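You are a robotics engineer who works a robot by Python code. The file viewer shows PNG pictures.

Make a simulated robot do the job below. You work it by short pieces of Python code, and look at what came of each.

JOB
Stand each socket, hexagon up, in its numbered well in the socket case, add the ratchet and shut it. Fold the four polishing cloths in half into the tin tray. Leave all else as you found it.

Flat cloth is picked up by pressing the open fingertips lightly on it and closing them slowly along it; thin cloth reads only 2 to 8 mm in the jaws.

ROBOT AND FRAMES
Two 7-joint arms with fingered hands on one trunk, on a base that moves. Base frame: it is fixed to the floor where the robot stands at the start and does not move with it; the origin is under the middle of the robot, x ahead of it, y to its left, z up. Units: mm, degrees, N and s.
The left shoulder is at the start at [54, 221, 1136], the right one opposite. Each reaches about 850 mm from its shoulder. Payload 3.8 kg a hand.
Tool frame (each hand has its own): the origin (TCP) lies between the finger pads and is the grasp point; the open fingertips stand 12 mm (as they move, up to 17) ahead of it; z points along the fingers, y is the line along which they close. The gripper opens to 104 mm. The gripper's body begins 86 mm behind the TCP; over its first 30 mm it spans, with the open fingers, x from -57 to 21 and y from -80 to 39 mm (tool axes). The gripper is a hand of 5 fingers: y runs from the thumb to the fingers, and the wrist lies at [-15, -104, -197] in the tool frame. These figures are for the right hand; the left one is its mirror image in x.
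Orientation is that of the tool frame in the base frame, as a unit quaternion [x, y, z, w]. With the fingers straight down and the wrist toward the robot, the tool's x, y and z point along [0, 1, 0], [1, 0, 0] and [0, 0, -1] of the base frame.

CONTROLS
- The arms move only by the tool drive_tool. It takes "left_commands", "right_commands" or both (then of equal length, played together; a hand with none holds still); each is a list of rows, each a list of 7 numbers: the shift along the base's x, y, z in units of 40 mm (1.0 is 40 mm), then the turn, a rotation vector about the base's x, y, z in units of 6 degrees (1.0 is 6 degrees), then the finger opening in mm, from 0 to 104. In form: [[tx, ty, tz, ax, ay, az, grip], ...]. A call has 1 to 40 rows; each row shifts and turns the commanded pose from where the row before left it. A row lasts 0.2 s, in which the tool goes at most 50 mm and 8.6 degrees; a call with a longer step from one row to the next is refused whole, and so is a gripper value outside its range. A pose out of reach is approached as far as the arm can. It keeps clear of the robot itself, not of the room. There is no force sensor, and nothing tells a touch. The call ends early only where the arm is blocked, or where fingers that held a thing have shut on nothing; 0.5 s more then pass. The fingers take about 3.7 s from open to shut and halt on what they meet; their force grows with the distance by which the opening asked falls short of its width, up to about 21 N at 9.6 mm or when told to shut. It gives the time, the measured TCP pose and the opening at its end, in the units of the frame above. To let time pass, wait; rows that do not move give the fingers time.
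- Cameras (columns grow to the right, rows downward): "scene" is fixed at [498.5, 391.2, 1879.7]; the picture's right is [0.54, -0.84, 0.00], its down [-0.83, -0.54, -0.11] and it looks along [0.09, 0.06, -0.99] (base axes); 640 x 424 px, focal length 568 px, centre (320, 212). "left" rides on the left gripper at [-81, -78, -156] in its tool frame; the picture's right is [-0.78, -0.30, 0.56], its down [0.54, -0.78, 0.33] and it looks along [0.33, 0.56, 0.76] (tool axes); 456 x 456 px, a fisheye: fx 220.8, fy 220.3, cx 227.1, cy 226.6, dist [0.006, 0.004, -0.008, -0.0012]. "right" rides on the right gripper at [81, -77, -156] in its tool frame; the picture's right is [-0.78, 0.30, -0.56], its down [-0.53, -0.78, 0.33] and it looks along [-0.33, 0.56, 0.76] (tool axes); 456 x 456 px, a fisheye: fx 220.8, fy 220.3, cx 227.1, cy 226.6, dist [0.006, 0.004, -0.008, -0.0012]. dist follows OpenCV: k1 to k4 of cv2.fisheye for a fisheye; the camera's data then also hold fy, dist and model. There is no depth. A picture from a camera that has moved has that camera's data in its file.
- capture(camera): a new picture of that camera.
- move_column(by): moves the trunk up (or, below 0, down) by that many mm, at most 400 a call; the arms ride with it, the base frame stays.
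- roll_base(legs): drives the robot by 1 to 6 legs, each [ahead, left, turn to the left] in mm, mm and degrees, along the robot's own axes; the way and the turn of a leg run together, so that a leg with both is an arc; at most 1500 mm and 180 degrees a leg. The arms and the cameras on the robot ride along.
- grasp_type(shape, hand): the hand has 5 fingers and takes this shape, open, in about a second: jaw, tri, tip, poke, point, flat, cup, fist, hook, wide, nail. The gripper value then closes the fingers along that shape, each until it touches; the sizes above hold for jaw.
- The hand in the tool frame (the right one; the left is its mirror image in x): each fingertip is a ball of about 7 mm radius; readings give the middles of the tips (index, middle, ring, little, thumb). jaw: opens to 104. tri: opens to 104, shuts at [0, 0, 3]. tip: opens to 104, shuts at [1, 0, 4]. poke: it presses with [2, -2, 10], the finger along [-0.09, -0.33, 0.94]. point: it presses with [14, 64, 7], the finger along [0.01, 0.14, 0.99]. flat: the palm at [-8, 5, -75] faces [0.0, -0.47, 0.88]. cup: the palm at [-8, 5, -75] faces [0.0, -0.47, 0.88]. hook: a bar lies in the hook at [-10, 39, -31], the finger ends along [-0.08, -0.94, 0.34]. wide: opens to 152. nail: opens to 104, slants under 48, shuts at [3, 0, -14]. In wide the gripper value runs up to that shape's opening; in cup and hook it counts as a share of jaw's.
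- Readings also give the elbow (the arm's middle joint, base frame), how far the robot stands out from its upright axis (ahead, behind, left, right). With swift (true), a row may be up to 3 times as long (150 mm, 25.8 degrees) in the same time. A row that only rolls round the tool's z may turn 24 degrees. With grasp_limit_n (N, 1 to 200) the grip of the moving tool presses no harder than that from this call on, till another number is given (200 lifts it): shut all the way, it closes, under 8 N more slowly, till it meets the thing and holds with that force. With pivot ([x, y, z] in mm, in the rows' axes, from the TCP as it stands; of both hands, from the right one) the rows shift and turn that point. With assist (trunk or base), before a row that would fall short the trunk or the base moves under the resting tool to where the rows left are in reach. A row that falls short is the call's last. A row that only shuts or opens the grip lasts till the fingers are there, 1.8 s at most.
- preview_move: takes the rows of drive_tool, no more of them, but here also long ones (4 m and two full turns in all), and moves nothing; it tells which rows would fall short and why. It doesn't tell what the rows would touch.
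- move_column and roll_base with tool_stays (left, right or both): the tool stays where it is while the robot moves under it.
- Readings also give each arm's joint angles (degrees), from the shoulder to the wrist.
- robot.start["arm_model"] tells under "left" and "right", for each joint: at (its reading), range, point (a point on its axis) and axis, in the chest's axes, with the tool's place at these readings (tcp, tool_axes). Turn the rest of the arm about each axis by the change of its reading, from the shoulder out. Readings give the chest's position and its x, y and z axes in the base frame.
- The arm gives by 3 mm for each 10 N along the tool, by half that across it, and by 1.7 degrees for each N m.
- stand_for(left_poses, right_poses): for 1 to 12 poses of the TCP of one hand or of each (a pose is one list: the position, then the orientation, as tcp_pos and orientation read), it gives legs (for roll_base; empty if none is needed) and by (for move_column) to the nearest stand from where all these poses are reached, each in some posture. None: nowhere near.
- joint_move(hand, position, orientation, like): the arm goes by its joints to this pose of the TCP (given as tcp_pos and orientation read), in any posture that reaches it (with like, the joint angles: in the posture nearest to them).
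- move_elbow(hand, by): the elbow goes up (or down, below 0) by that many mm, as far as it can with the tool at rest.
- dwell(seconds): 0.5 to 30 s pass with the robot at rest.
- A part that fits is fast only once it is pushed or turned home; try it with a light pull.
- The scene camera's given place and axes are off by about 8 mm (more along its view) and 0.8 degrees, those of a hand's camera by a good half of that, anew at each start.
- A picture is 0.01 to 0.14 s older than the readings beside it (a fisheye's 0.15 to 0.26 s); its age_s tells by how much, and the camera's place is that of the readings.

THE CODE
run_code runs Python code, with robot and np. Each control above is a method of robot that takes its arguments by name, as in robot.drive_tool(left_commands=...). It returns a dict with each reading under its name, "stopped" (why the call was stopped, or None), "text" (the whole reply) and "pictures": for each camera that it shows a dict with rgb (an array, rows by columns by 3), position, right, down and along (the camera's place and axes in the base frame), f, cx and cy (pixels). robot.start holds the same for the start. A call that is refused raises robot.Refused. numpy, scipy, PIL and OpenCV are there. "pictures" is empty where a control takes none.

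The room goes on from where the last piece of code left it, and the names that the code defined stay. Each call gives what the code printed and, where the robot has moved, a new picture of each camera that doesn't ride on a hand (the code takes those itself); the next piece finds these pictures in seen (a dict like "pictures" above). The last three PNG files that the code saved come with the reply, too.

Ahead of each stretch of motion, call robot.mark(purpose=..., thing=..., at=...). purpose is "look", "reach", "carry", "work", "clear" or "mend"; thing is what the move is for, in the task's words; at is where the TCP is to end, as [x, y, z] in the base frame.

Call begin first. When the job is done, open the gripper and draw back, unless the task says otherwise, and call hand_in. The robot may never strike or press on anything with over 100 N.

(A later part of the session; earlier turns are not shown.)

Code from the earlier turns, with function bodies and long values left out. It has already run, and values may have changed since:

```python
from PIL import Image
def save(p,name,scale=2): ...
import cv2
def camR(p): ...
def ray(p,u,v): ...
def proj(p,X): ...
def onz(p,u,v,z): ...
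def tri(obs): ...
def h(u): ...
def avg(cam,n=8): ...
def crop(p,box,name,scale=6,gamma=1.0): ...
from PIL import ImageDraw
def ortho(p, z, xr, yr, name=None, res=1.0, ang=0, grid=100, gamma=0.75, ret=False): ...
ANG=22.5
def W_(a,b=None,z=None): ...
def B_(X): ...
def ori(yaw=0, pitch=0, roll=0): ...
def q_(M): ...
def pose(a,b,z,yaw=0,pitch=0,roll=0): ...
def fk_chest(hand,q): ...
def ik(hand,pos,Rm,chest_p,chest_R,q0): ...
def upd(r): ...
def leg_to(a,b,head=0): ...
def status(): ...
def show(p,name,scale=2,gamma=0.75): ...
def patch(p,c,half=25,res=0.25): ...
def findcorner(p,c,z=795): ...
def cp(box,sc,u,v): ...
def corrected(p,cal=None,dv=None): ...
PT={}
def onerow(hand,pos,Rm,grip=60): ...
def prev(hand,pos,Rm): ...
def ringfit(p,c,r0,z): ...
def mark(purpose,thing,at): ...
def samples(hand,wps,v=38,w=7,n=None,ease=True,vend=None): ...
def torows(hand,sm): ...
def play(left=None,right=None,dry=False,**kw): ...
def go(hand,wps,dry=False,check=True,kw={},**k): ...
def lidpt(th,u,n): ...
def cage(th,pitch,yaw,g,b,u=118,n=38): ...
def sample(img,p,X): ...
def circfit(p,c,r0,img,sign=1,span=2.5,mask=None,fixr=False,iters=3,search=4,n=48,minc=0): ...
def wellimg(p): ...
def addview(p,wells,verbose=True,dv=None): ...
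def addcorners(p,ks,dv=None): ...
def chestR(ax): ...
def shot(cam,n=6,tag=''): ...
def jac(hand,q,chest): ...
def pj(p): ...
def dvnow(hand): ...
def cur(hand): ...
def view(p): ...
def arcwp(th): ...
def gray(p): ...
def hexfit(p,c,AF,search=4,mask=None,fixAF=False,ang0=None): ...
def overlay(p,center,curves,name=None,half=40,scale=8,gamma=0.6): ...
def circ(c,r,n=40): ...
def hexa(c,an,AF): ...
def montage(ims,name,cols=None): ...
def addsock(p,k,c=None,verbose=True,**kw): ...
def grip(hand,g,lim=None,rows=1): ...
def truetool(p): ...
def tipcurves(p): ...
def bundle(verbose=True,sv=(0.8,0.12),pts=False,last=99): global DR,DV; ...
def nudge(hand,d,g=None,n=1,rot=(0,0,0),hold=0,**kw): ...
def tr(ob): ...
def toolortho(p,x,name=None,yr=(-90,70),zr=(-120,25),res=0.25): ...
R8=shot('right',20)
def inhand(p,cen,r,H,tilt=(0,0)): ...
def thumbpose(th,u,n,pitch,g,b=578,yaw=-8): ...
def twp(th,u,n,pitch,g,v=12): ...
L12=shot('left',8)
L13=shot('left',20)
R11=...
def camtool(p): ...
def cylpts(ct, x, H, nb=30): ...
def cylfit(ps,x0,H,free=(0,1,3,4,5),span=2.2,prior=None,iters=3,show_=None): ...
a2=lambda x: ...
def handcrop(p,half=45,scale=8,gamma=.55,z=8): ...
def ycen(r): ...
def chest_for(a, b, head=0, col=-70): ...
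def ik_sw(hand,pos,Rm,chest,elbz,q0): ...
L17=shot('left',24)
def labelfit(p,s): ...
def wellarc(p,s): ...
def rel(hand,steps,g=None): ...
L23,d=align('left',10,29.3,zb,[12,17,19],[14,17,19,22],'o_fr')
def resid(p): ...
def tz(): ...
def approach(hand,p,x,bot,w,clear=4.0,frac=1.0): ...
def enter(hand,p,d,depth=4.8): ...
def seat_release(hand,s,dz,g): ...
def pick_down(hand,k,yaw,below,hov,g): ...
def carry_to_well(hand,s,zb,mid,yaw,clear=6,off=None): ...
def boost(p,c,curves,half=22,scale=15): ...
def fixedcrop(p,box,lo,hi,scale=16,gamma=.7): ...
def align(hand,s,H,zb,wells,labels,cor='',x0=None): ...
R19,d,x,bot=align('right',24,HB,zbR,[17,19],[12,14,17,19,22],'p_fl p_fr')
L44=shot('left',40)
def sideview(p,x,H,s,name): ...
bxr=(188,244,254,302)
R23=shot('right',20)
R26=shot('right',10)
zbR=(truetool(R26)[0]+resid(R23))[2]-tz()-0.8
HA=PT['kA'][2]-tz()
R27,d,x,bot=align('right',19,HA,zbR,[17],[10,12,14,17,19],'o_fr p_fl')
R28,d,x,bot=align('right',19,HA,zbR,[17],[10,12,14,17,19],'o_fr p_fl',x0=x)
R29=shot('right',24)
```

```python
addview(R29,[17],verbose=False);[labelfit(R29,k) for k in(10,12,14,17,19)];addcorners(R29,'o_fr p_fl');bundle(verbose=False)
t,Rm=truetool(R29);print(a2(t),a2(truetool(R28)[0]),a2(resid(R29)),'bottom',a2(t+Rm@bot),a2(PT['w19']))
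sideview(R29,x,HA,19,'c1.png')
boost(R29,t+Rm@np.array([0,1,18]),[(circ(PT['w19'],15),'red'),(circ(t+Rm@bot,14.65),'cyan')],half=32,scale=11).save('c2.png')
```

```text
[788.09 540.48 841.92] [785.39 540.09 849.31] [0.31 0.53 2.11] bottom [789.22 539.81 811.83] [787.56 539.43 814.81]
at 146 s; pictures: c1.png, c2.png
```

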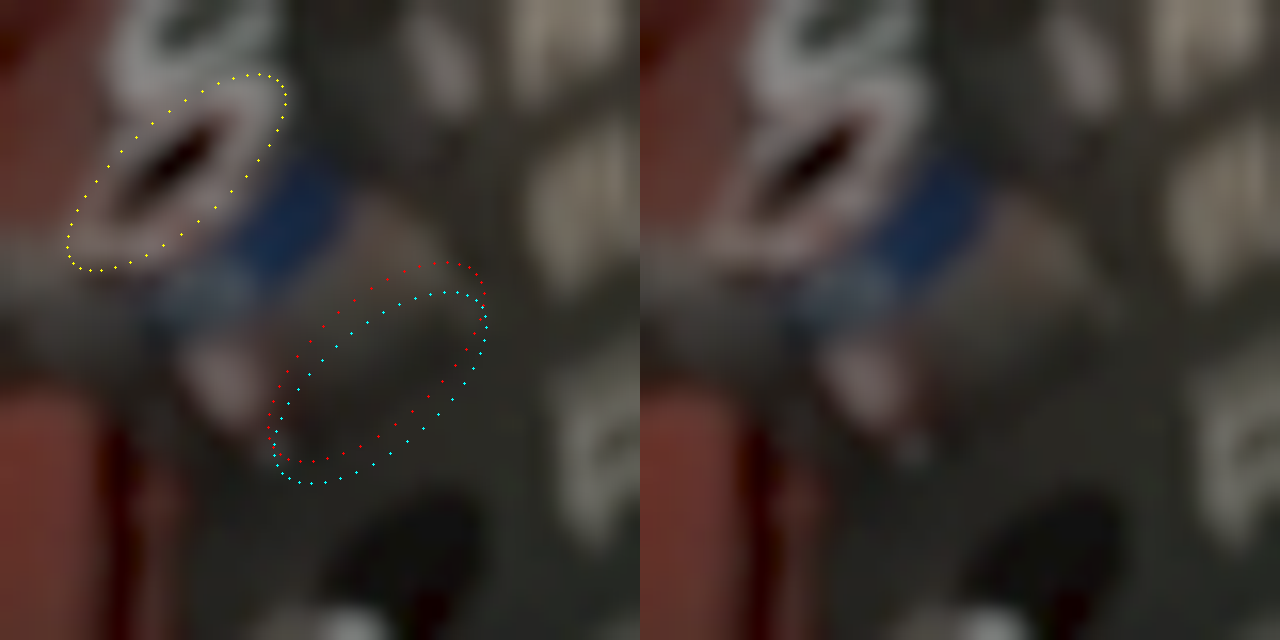

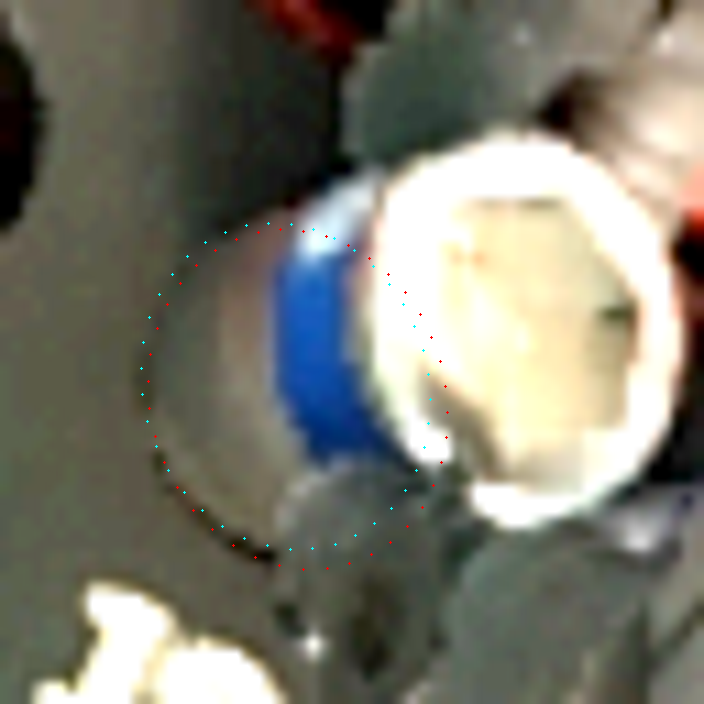

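```python
play(right=rel('right',[(-0.7,0,-1.5),(0,0,-2.5)]))
R30=shot('right',24);montage([fixedcrop(R29,bxr,0,120,10),fixedcrop(R30,bxr,0,120,10)],'c1.png');print(a2(B_(R30['tcp']-R29['tcp'])))
addview(R30,[17],verbose=False);[labelfit(R30,k) for k in(10,12,14,17,19)];addcorners(R30,'o_fr p_fl');bundle(verbose=False)
t,Rm=truetool(R30);print(a2(t),a2(truetool(R29)[0]),a2(resid(R30)),'bottom',a2(t+Rm@bot),a2(PT['w19']))
```

```text
["right joints allow a turn about the tool's z of: [50.0, -30.0]"]
[-0.39  0.38 -4.  ]
[786.85 540.79 836.03] [788.12 540.49 841.87] [-0.53  0.4   0.24] bottom [787.97 540.12 805.94] [787.58 539.44 814.8 ]
at 147 s; pictures: scene, c1.png
```

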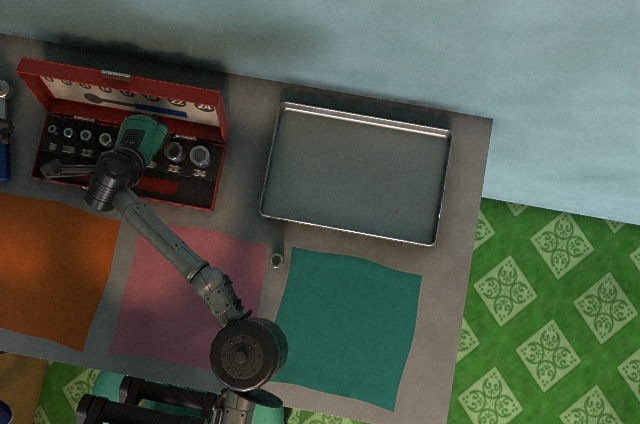

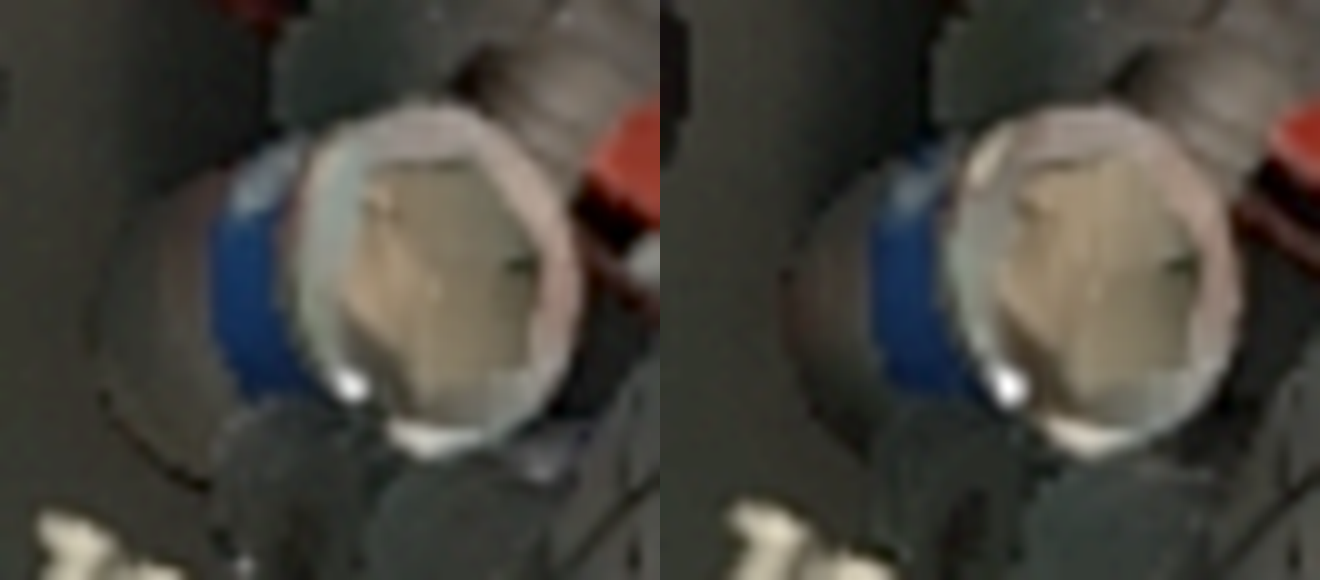

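```python
R31=seat_release('right',19,-2.6,37)
E=PT['kE'];pr,_=cur('right');y=0
mark('reach','socket 17',(E[0],E[1],829))
go('right',[(pr+[-2,0,35],None,36,18),((720,430,888),ori(3,0),36),((E[0]+3,E[1]+6,875),ori(y,0),36),((E[0],E[1],862),ori(y,0),36,14)]);status()
R32=shot('right',20);handcrop(R31).save('c3.png');show(R32,'c2.png')
addsock(R32,'E');addcorners(R32,'g_fl p_fr g_nl p_nr')
bundle(last=2);print(PT['kE'],tz(),truetool(R32)[0],resid(R32))
R33,d=pick_down('right','E',0,5.2,R32,35)
```

```text
["right joints allow a turn about the tool's z of: [50.0, -30.0]"]
grip 35.5 [[9.7, 24.8, 4.2], [-8.5, 24.7, 4.2], [-24.9, -6.7, -56.3], [-37.5, -7.8, -61.5], [-0.1, -27.6, 3.7]] t 149.0
13 rows: ['every row is in reach']
["right joints allow a turn about the tool's z of: [310.0, -30.0]"]
t 152.3 base [111.3 489.5] -0.2 chest [ 156.8  487.8 1065.4] bow 14.6
left [749.7 827.8 851.5] yaw/pitch/roll [-75.7  -0.2  -0.2] grip 31.2 tri q [ 95.2  48.  -71.6  49.9 113.5 -85.  -75.2] elb [ 411.4  906.7 1029. ]
right [623.4 262.3 858. ] yaw/pitch/roll [-0.2 -0.3 -0.5] grip 35.0 tri q [ 109.5   72.6  -95.1  128.2 -121.    69.6 -118.4] elb [ 309.2   -3.4 1063. ]
E 95 right [624.8 264.9 835.1] [-0.1 16.7 14.8]
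no g_fl None
no g_nl None
no p_nr [nan nan]
scene [ 3.49  4.68  5.68  0.29 -0.73 -0.41] 
left [-2.23 -5.98  2.85 -0.04  0.02 -0.26] [-0.09 -0.2  -0.14 -0.38 -0.55 -0.07  0.19]
right [-0.91 -4.31  2.3  -0.16  0.17 -0.39] [ 0.36  0.06  0.05  0.23  0.35 -0.1   0.15]
93 right rms 0.08 [-0.91  2.26  3.81  0.44 -0.09  0.08] res [-0.48  0.44  0.3   0.05 -0.01 -0.  ] []
95 right rms 0.11 [-1.31  1.5   2.27  0.36 -0.15  0.1 ] res [-0.78 -0.53 -0.35 -0.02  0.01 -0.01] []
[623.6 264.8 835.3] 799.4955880228365 [622.1 263.8 860.3] [-0.8 -0.5 -0.3]
["right joints allow a turn about the tool's z of: [310.0, -30.0]"]
[623.68 265.98 835.61] [-0.1 16.8 12. ] in tool [ 0.93 -0.38 -5.42] want y 1.0955132411395319
shift [-1.45  0.94  0.  ] tool [624.03 265.05 830.19] zb 30.348745355984306 H 35.76984728303455
at 154 s; pictures: scene, c3.png, c2.png, c1.png
```

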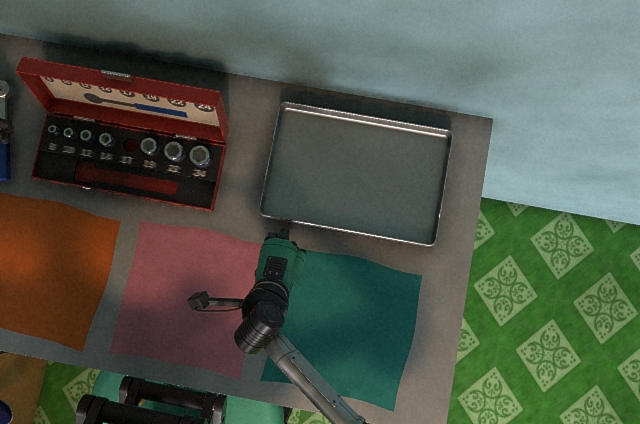

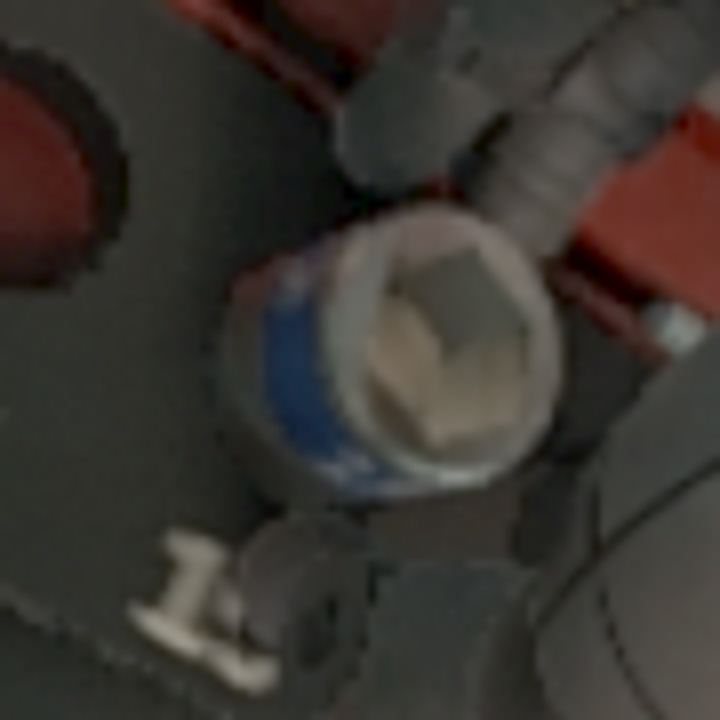

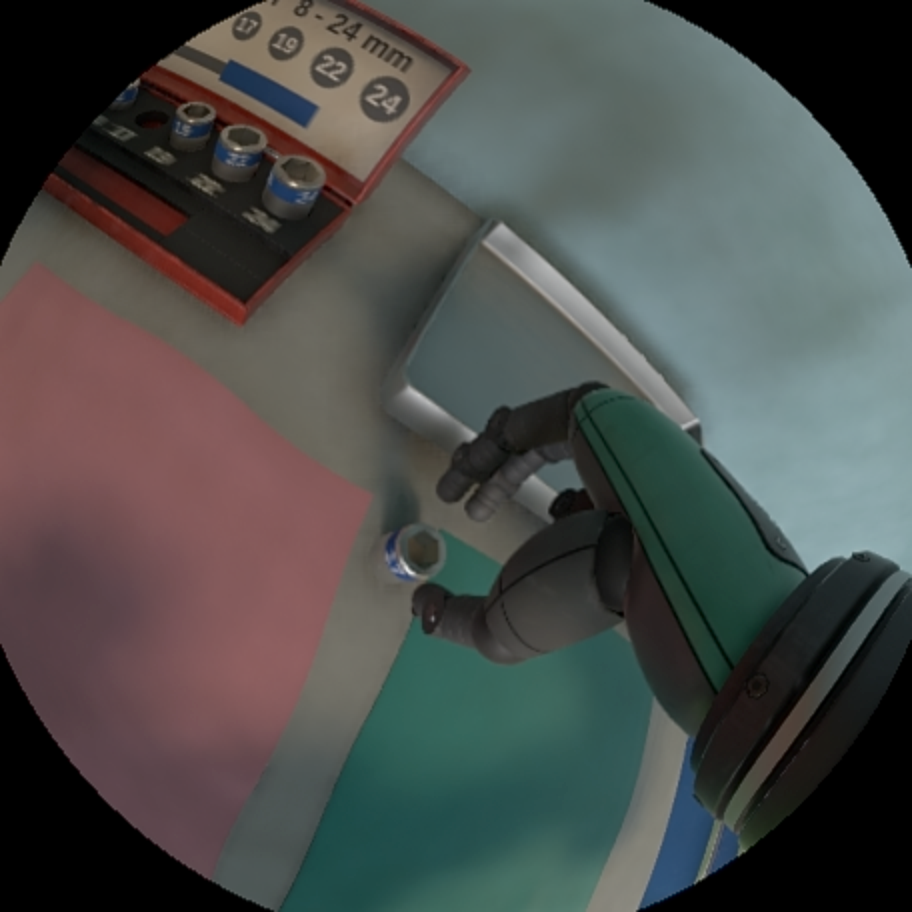

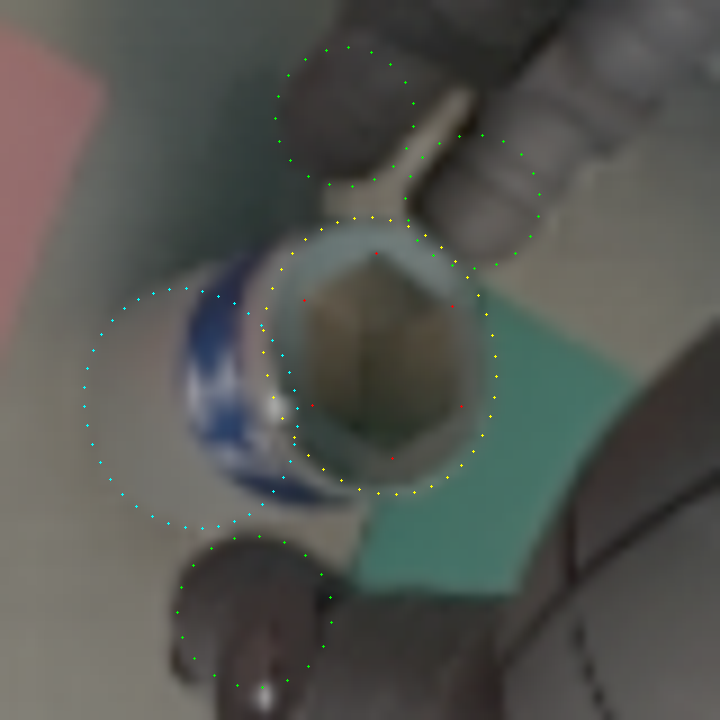

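```python
nudge('right',(-1.2,1.0,0),g=32);grip('right',0,7);R34=shot('right',10)
zbR=(truetool(R34)[0]+resid(R32))[2]-tz()-0.5;HE=PT['kE'][2]-tz();print(zbR,HE)
carry_to_well('right',17,zbR,[((715,450,897),ori(4,0),0)],8,clear=5,off=[-0.8,0.6,0])
R35,d,x,bot=align('right',17,HE,zbR,[],[8,10,12,14,17],'o_fr p_fl')
sideview(R35,x,HE,17,'c3.png')
```

```text
right true [623.  265.9 830.8] grip 30.6 t 154.3
grip 20.5 [[8.9, 16.8, 3.7], [-8.9, 15.7, 4.1], [-24.9, -6.5, -58.5], [-36.2, -8.2, -64.8], [-0.1, -18.5, 1.9]] t 155.6
30.036624101433063 35.76984728303455
16 rows: ['every row is in reach']
["right joints allow a turn about the tool's z of: [40.0, -30.0]"]
[0.05, 0.05, 0.06, 0.08, 0.17]
res [0.04 0.09 2.54] tz 799.4
cyl [ 0.23 -0.12 -5.73 -1.17  1.28 13.25] at tips [0.43 0.07] tips circle [ 0.08 -0.01 18.09]
bottom [786.6  586.19 823.34] well [787.34 583.71 814.77] arc ('[786.83 582.74 814.77]', 0.15, 13) axis [1.1  1.24]
correction [ 0.53 -2.87 -8.57]
at 159 s; pictures: scene, c1.png, c2.png, c3.png
```

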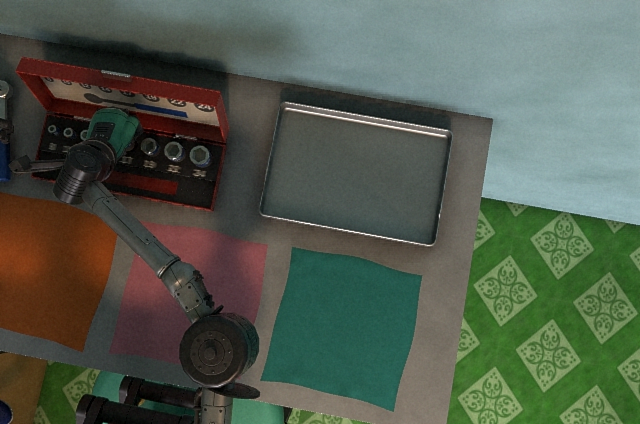

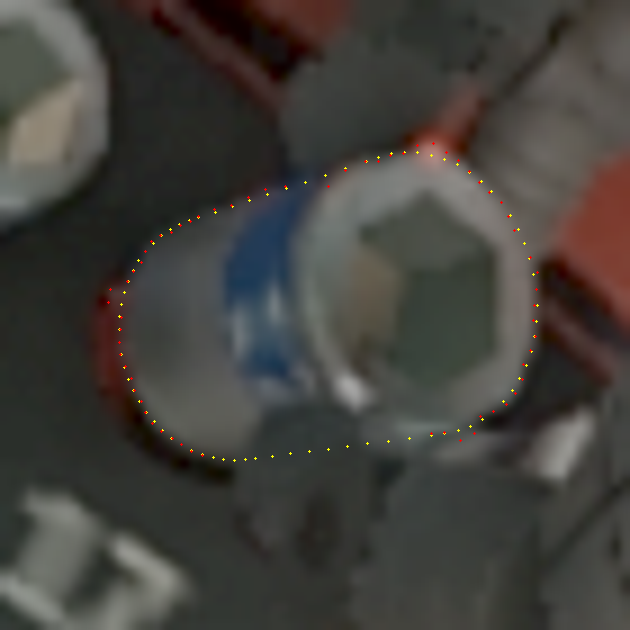

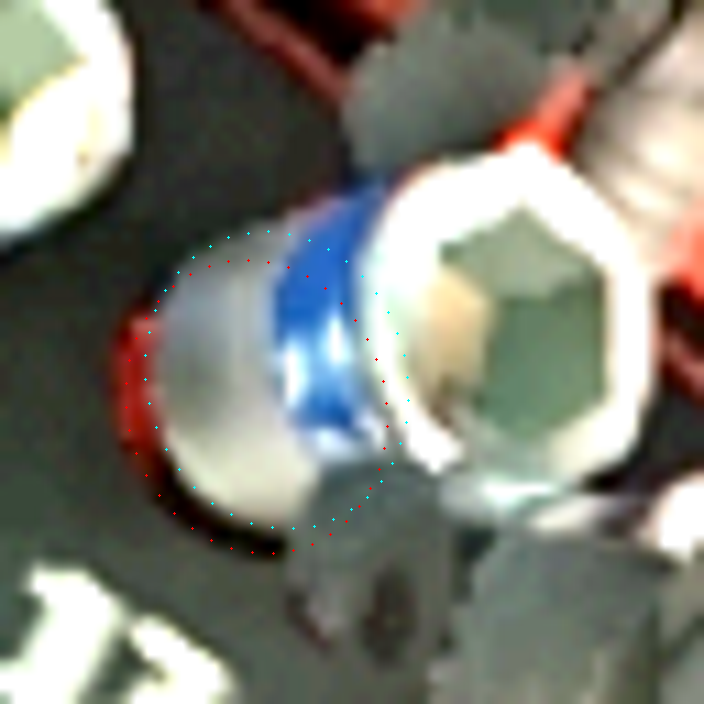

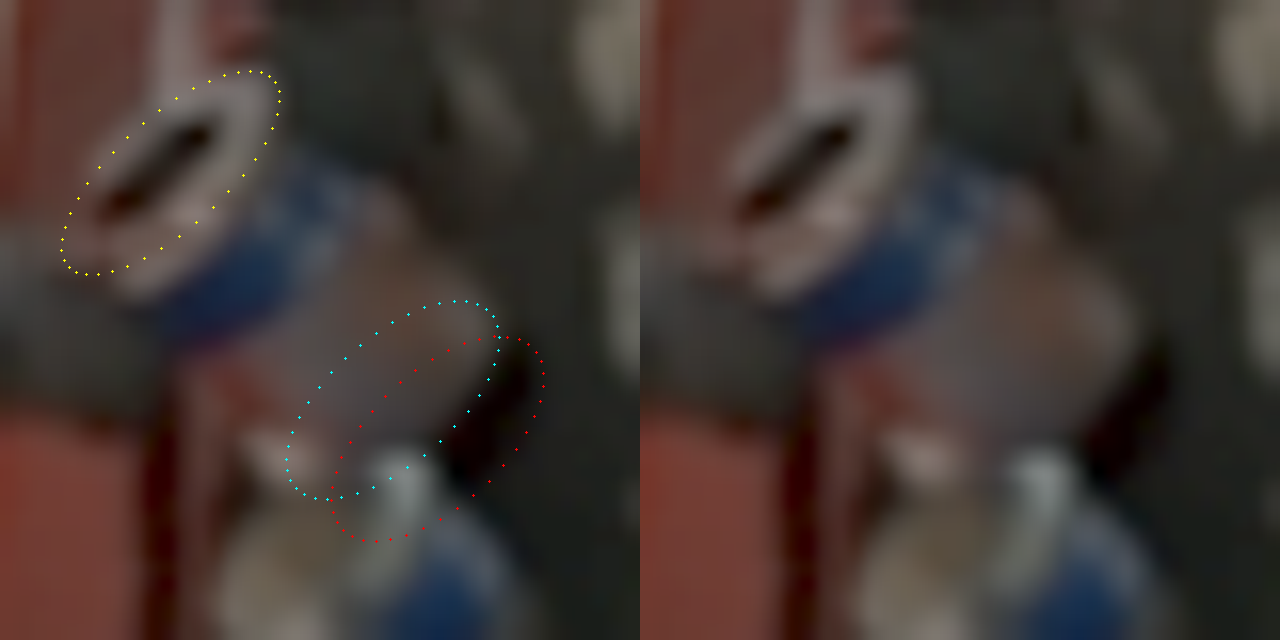

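```python
play(right=rel('right',[(0.3,-2.6,-2),(0,0,-2)]))
R36,d,x,bot=align('right',17,HE,zbR,[],[8,10,12,14,17],'o_fr p_fl',x0=x)
```

```text
["right joints allow a turn about the tool's z of: [40.0, -30.0]"]
[0.04, 0.08, 0.05, 0.06, 0.28]
res [-0.36  0.02 -0.66] tz 799.4
cyl [ 0.03 -0.4  -5.73 -1.89  1.52 13.25] at tips [ 0.28 -0.1 ] tips circle [ 0.08 -0.01 18.09]
bottom [787.52 583.38 815.57] well [787.34 583.72 814.73] arc None axis [1.83 1.61]
correction [-0.18  0.33 -0.84]
at 160 s; pictures: scene, c1.png, c2.png
```

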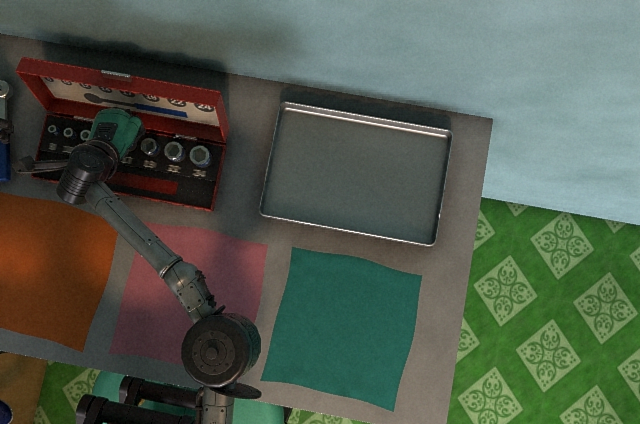

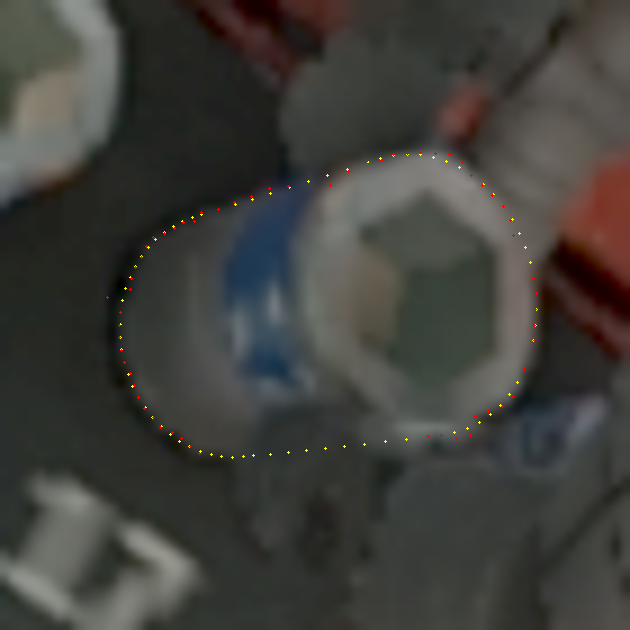

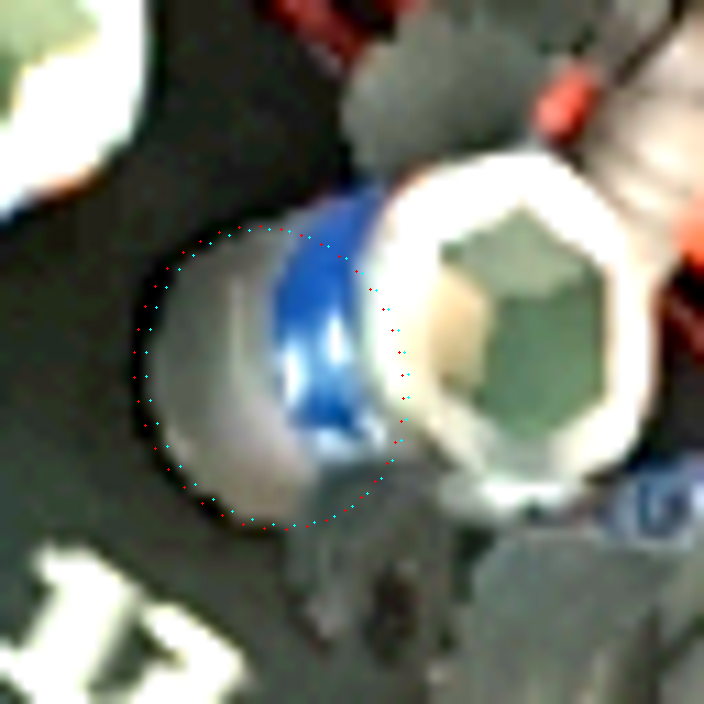

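```python
play(right=rel('right',[(-0.15,0.2,-2),(0,0,-2.5),(0,0,-2.5)]))
R37=shot('right',24);montage([fixedcrop(R36,bxr,0,120,10),fixedcrop(R37,bxr,0,120,10)],'c1.png')
[labelfit(R37,k) for k in(8,10,12,14)];addcorners(R37,'o_fr p_fl');bundle(verbose=False)
t,Rm=truetool(R37);print(a2(t),a2(truetool(R36)[0]),a2(resid(R37)),'bottom',a2(t+Rm@bot),a2(PT['w17']))
```

```text
["right joints allow a turn about the tool's z of: [40.0, -30.0]"]
[786.76 582.63 839.24] [786.75 582.36 845.6 ] [ 0.58  0.38 -0.36] bottom [787.44 583.61 809.24] [787.3  583.7  814.76]
at 161 s; pictures: scene, c1.png
```

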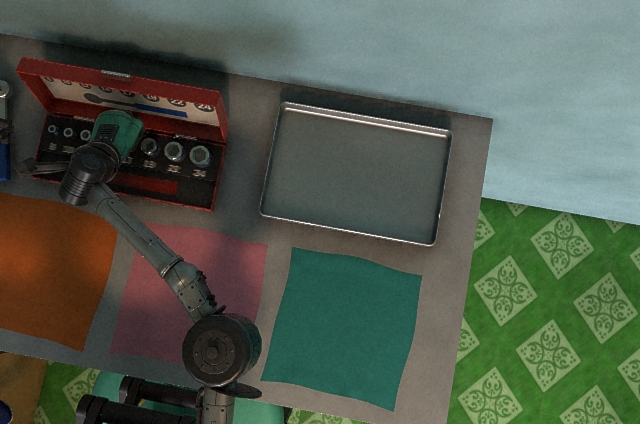

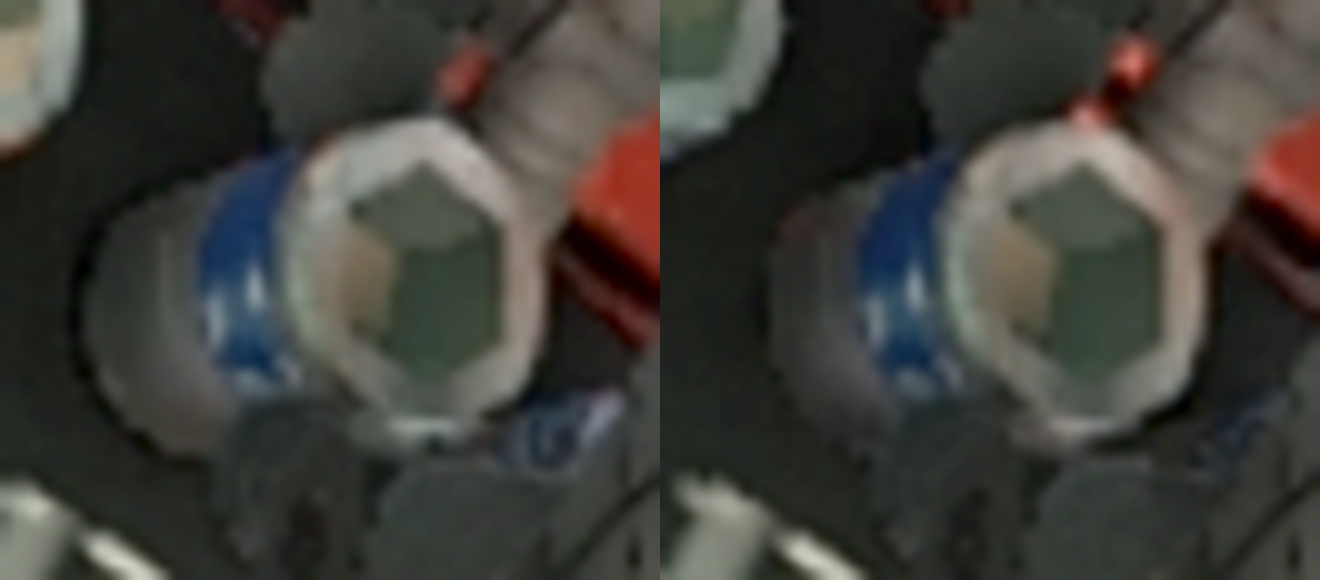

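```python
R38=seat_release('right',17,-5.6,34)
pr,_=cur('right')
go('right',[(pr+[-2,0,35],None,34,18),((735,480,890),ori(10,0),34),((680,340,890),ori(12,0),34)]);status()
R39=shot('right',24);show(R39,'c1.png',2,0.6)
S7=shot('scene',24)
ims=[]
for p in(S7,R11,L17,L23,R39):
    ims.append(ortho(view(p),806,(690,750),(460,700),None,res=0.2,ang=ANG,grid=10,gamma=0.5))
montage(ims,'c2.png',1)
```

```text
["right joints allow a turn about the tool's z of: [40.0, -30.0]"]
grip 33.8 [[8.8, 23.8, 4.3], [-7.9, 24.1, 4.5], [-25.0, -7.5, -56.8], [-36.0, -8.1, -63.3], [-0.2, -24.7, 3.1]] t 163.2
11 rows: ['every row is in reach']
["right joints allow a turn about the tool's z of: [320.0, -30.0]"]
t 166.0 base [111.3 489.5] -0.2 chest [ 156.7  487.9 1065.5] bow 14.6
left [749.7 828.  851.3] yaw/pitch/roll [-75.7  -0.2  -0.2] grip 31.2 tri q [ 95.1  47.9 -71.6  49.8 113.5 -85.  -75.3] elb [ 411.2  906.8 1030. ]
right [680.  337.9 886.5] yaw/pitch/roll [12.2 -0.2 -0.4] grip 34.0 tri q [ 112.3   55.9  -94.   113.8 -113.3   65.8 -128.6] elb [ 380.8   41.4 1079. ]
at 166 s; pictures: scene, c1.png, c2.png
```

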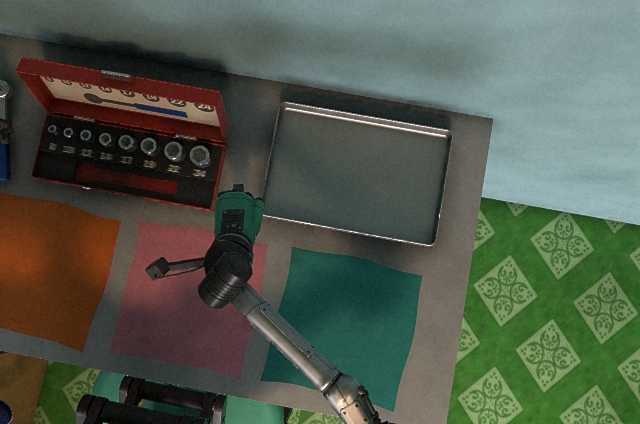

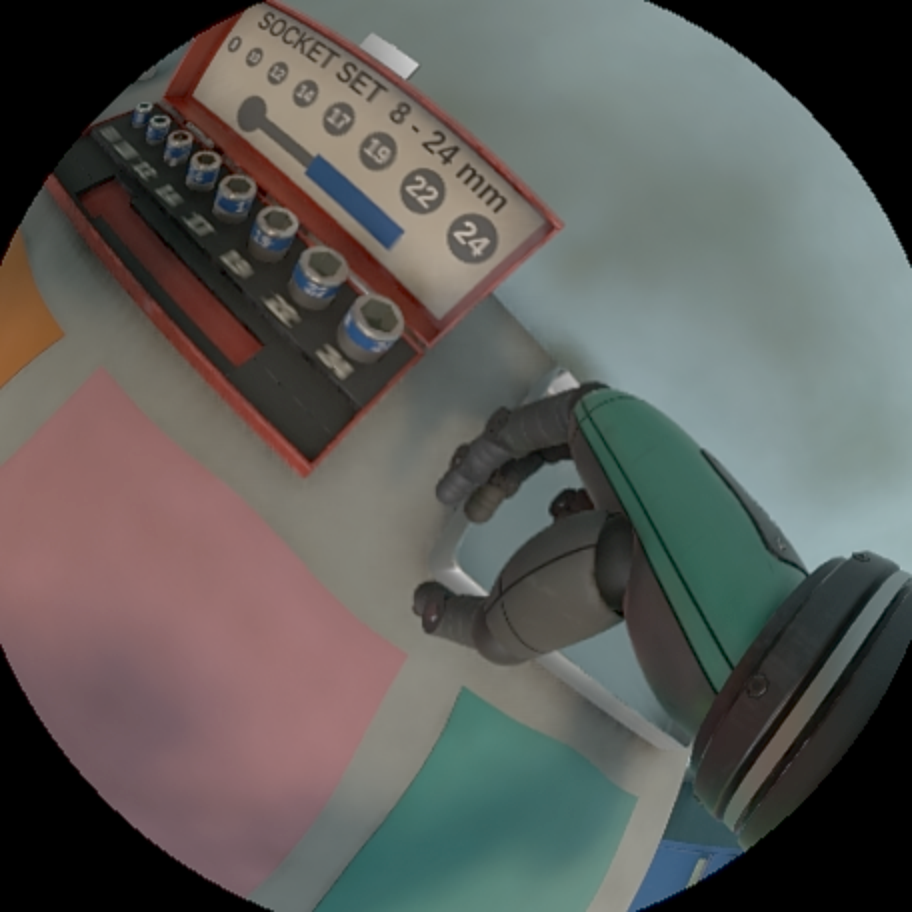

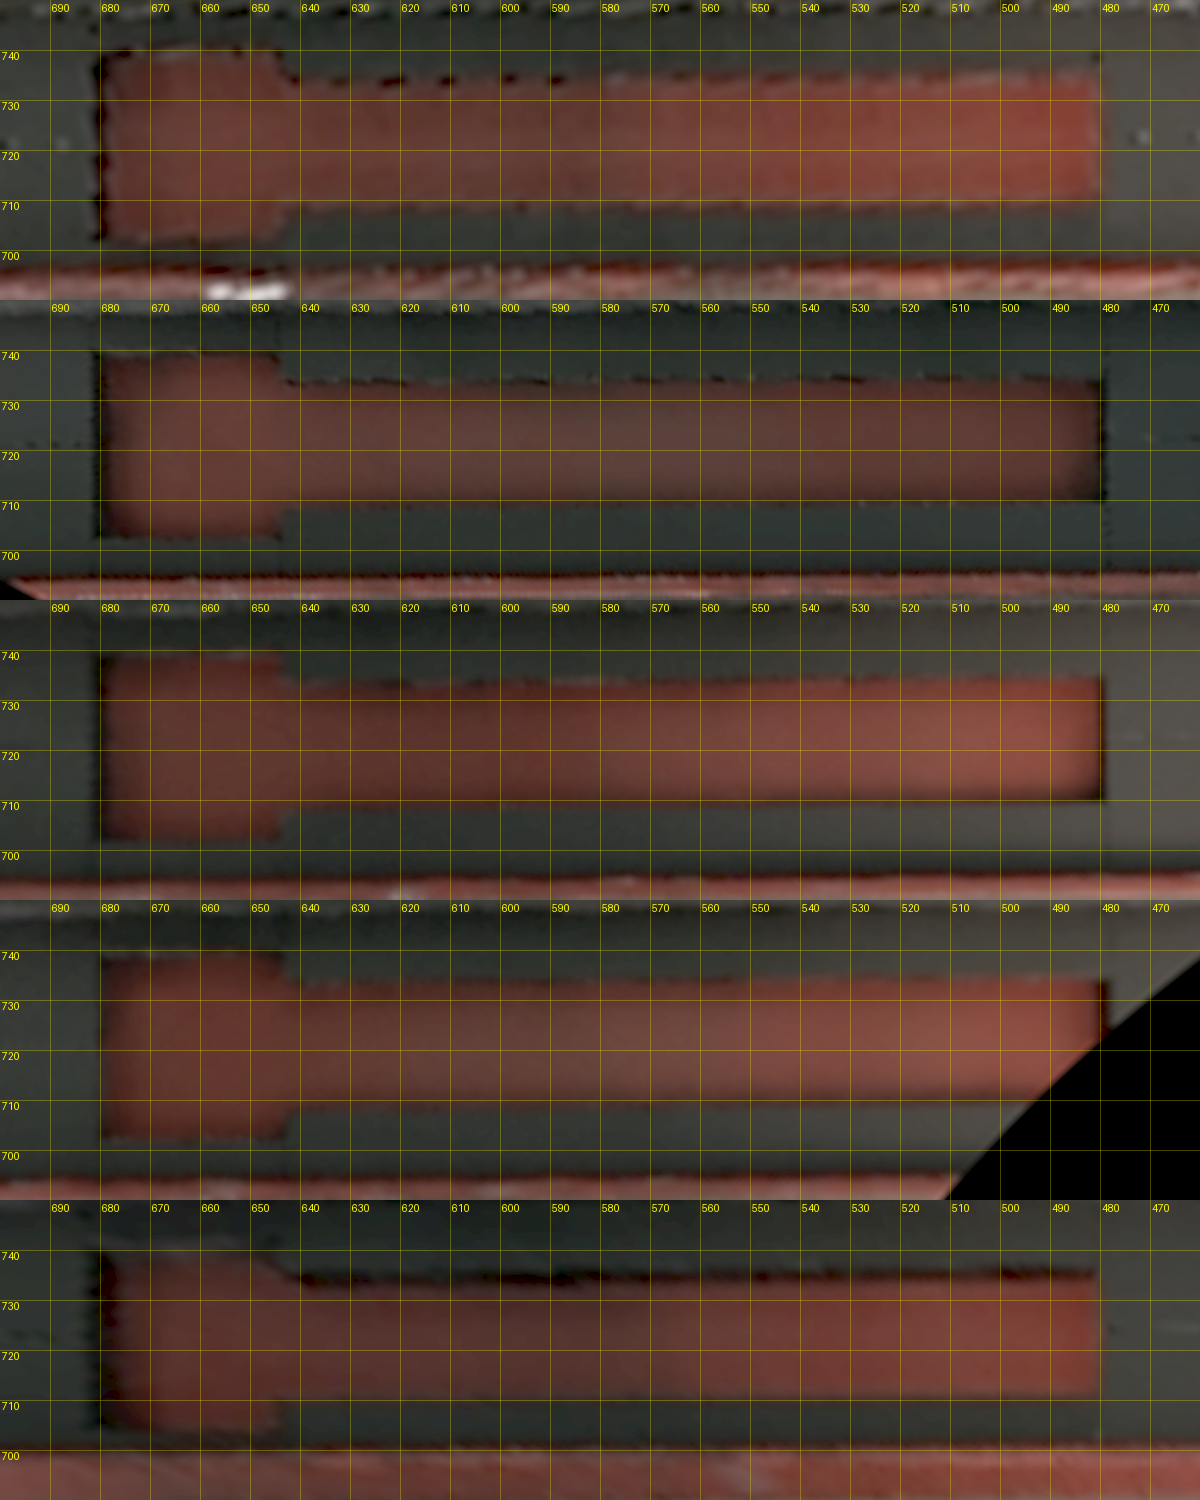

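```python
L46=shot('left',24);[labelfit(L46,k) for k in(10,12,14,17,19,22,24)];addcorners(L46,'o_fl y_fr');bundle(verbose=False)
t,Rm=truetool(L46);print(a2(t),a2(resid(L46)),tz())
ims=[ortho(view(p),tz()+13.5,(655,885),(785,885),None,res=0.25,ang=ANG,grid=10,gamma=0.6) for p in(L46,L13,S7)]
montage(ims,'c1.png')
```

```text
[749.6  830.17 848.12] [0.07 0.   0.05] 799.4429025362325
at 166 s; pictures: c1.png
```

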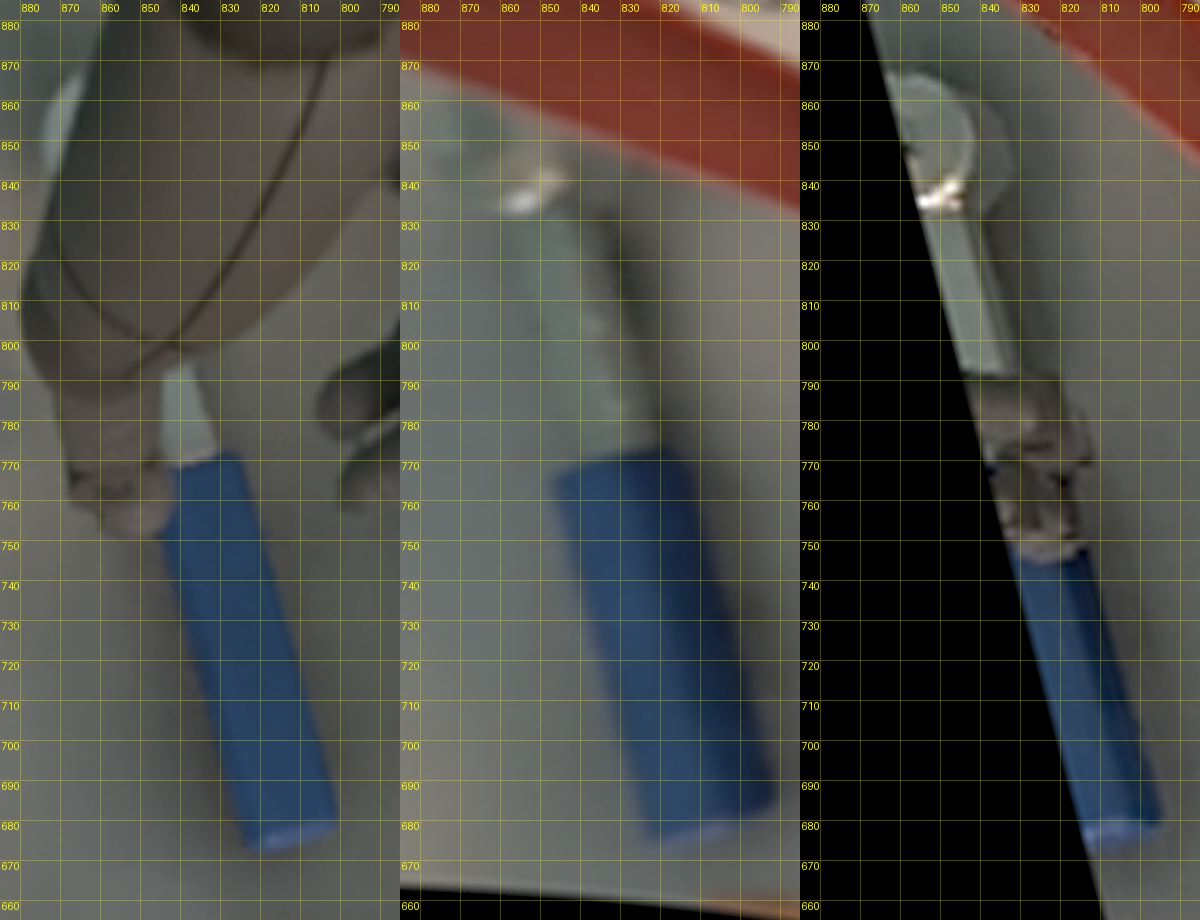

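```python
RG=np.array([755.2,831.8,812.4]);mark('reach','ratchet',RG)
go('left',[(RG,ori(-75.5,0),32,12)],check=False)
L47=shot('left',24);[labelfit(L47,k) for k in(10,12,14,17,19,22)];addcorners(L47,'o_fl y_fr');bundle(verbose=False)
t,Rm=truetool(L47);print(a2(t),a2(resid(L47)))
def handlebox(c,ang,z0,z1):
    u=np.array([np.cos(np.radians(ang)),np.sin(np.radians(ang)),0]);v=np.array([-u[1],u[0],0]);c=np.array([c[0],c[1],0.]);out=[]
    for z in(z0,z1):
        for s in(-10.7,10.7): out+= [c+u*l+v*s+[0,0,z] for l in np.arange(0,-96,-5)]
    return np.array(out)
overlay(view(L47),t+[-15,0,0],tipcurves(L47)+[(handlebox((769.3,835.4),14.5,tz()+2,tz()+13),'yellow')],'c1.png',half=75,scale=6)
```

```text
["left joints allow a turn about the tool's z of: [10.0, -200.0]"]
[754.31 832.7  813.42] [-0.26  0.45  0.73]
at 167 s; pictures: scene, c1.png
```

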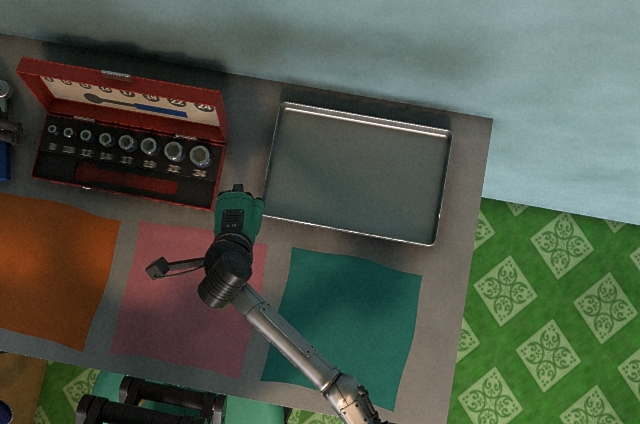

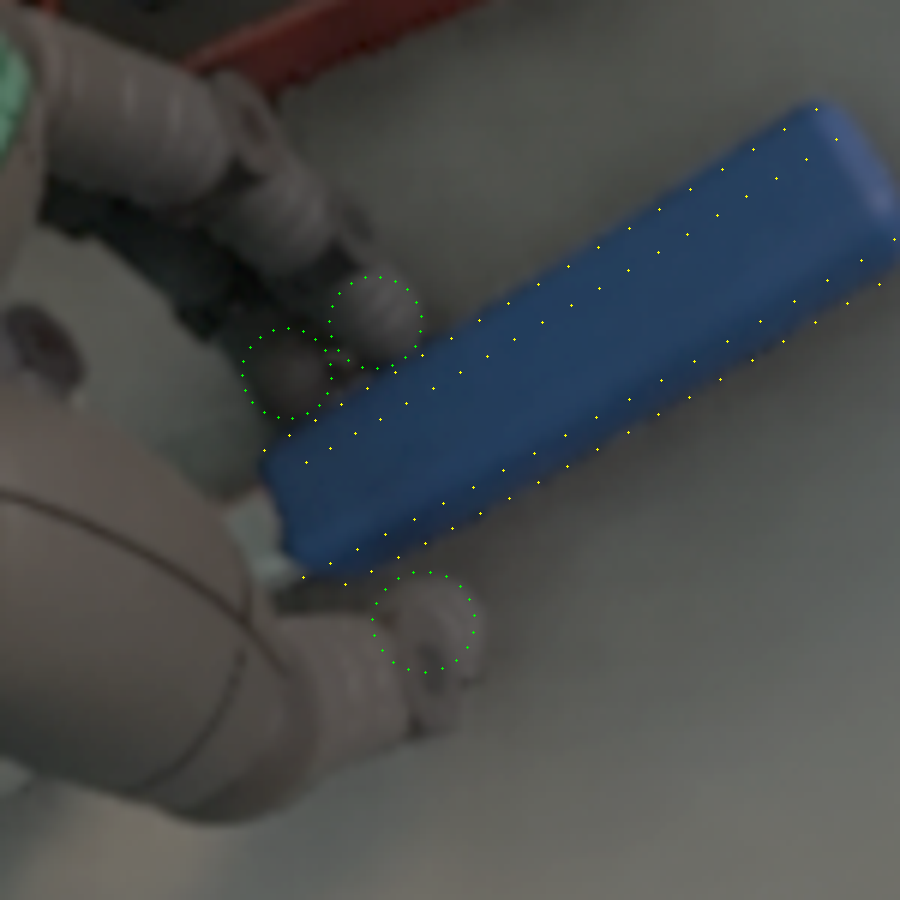

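```python
nudge('left',(0.6,-0.8,-1.0),g=28);grip('left',0,20,rows=2)
L48=shot('left',10)
def profile(pimg,phand,x,yr=(-110,80),zr=(-130,30),res=0.25):
    t,Rm=truetool(phand);yy=np.arange(yr[0],yr[1],res);zz=np.arange(zr[0],zr[1],res);Z,Y=np.meshgrid(zz,yy,indexing='ij')
    X=t+np.stack([np.full_like(Y,x),Y,Z],-1)@Rm.T;uv=proj(view(pimg),W_(X)).astype(np.float32)
    im=cv2.remap(pimg['rgb'],uv[...,0],uv[...,1],cv2.INTER_CUBIC);im=Image.fromarray((255*(im/255.)**.55).astype(np.uint8));d=ImageDraw.Draw(im,'RGBA')
    for y in range(yr[0]+10,yr[1],20): d.line([((y-yr[0])/res,0),((y-yr[0])/res,im.height)],fill=(255,255,0,70));d.text(((y-yr[0])/res+2,2),str(y),fill='yellow')
    for z in range(zr[0]+10,zr[1],20): d.line([(0,(z-zr[0])/res),(im.width,(z-zr[0])/res)],fill=(255,255,0,70));d.text((2,(z-zr[0])/res+2),str(z),fill='yellow')
    return im
montage([profile(L12,R8,9),profile(L44,R19,9)],'c1.png')
```

```text
left true [755.8 831.3 811.9] grip 27.9 t 168.0
grip 16.5 [[-8.5, 15.0, 4.8], [9.4, 14.8, 3.4], [24.6, -6.8, -61.9], [36.0, -7.3, -67.4], [0.1, -15.6, 3.2]] t 169.5
at 169 s; pictures: scene, c1.png
```

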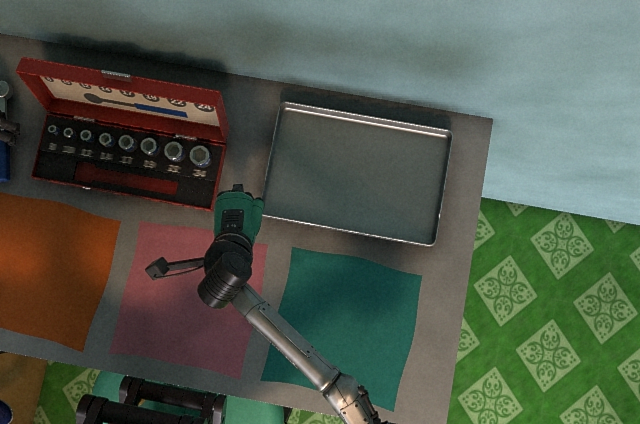

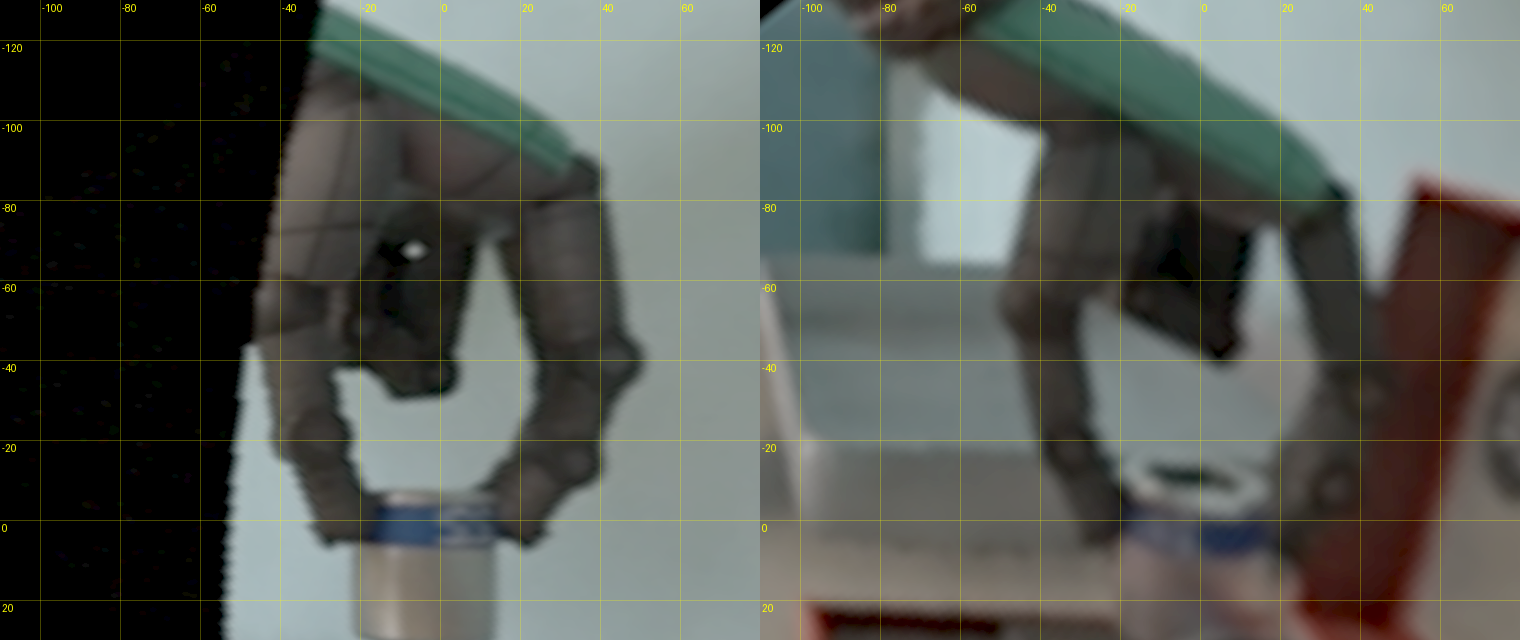

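```python
pl,_=cur('left');mark('carry','ratchet',(721.5,566,816))
go('left',[(pl+[0,0,35],None,0,14),((738,790,868),ori(-48,0),0),((722,680,865),ori(-14,0),0),((720,572,845),ori(0.4,0),0),((721.3,566.5,829),ori(0.4,0),0,10)]);status()
L49=shot('left',30);R40=shot('right',30);S8=shot('scene',24)
[labelfit(L49,k) for k in(17,19,22,24)];addcorners(L49,'o_fr p_fl');[labelfit(R40,k) for k in(12,14,17,19,22,24)];addcorners(R40,'p_fr g_fl g_fr');bundle(last=2)
show(L49,'c1.png',2,.6);crop(R40,(0,40,200,240),'c2.png',6,.55);crop(S8,(40,140,210,215),'c3.png',8,.55)
```

```text
18 rows: ['every row is in reach']
["left joints allow a turn about the tool's z of: [140.0, -120.0]"]
t 173.4 base [111.3 489.5] -0.2 chest [ 157.5  487.7 1065.1] bow 14.6
left [722.3 563.8 832.5] yaw/pitch/roll [-0.1  0.4  0.3] grip 16.3 tri q [ 97.7  36.9 -86.  101.1  50.1 -75.3  68.2] elb [ 445.1  860.3 1026.9]
right [680.4 337.9 886.4] yaw/pitch/roll [12.2 -0.2 -0.4] grip 34.0 tri q [ 112.4   55.9  -93.9  113.8 -113.2   65.9 -128.6] elb [ 380.8   41.4 1079. ]
scene [ 3.45  4.54  5.83  0.29 -0.73 -0.41] 
left [-2.19 -6.04  2.78 -0.07  0.   -0.26] [-0.08 -0.19 -0.17 -0.39 -0.55 -0.04  0.19]
right [-0.94 -4.32  2.25 -0.15  0.18 -0.39] [ 0.35  0.06  0.02  0.23  0.35 -0.14  0.16]
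108 left rms 0.05 [ 1.85  1.67 -0.13  0.31 -0.32  0.37] res [-0.55  0.31  1.22  0.01 -0.04  0.01] []
109 right rms 0.07 [-1.38  2.15  2.86  0.44 -0.12  0.11] res [-0.53  0.21  0.02  0.05 -0.01  0.  ] []
at 173 s; pictures: scene, c1.png, c2.png, c3.png
```

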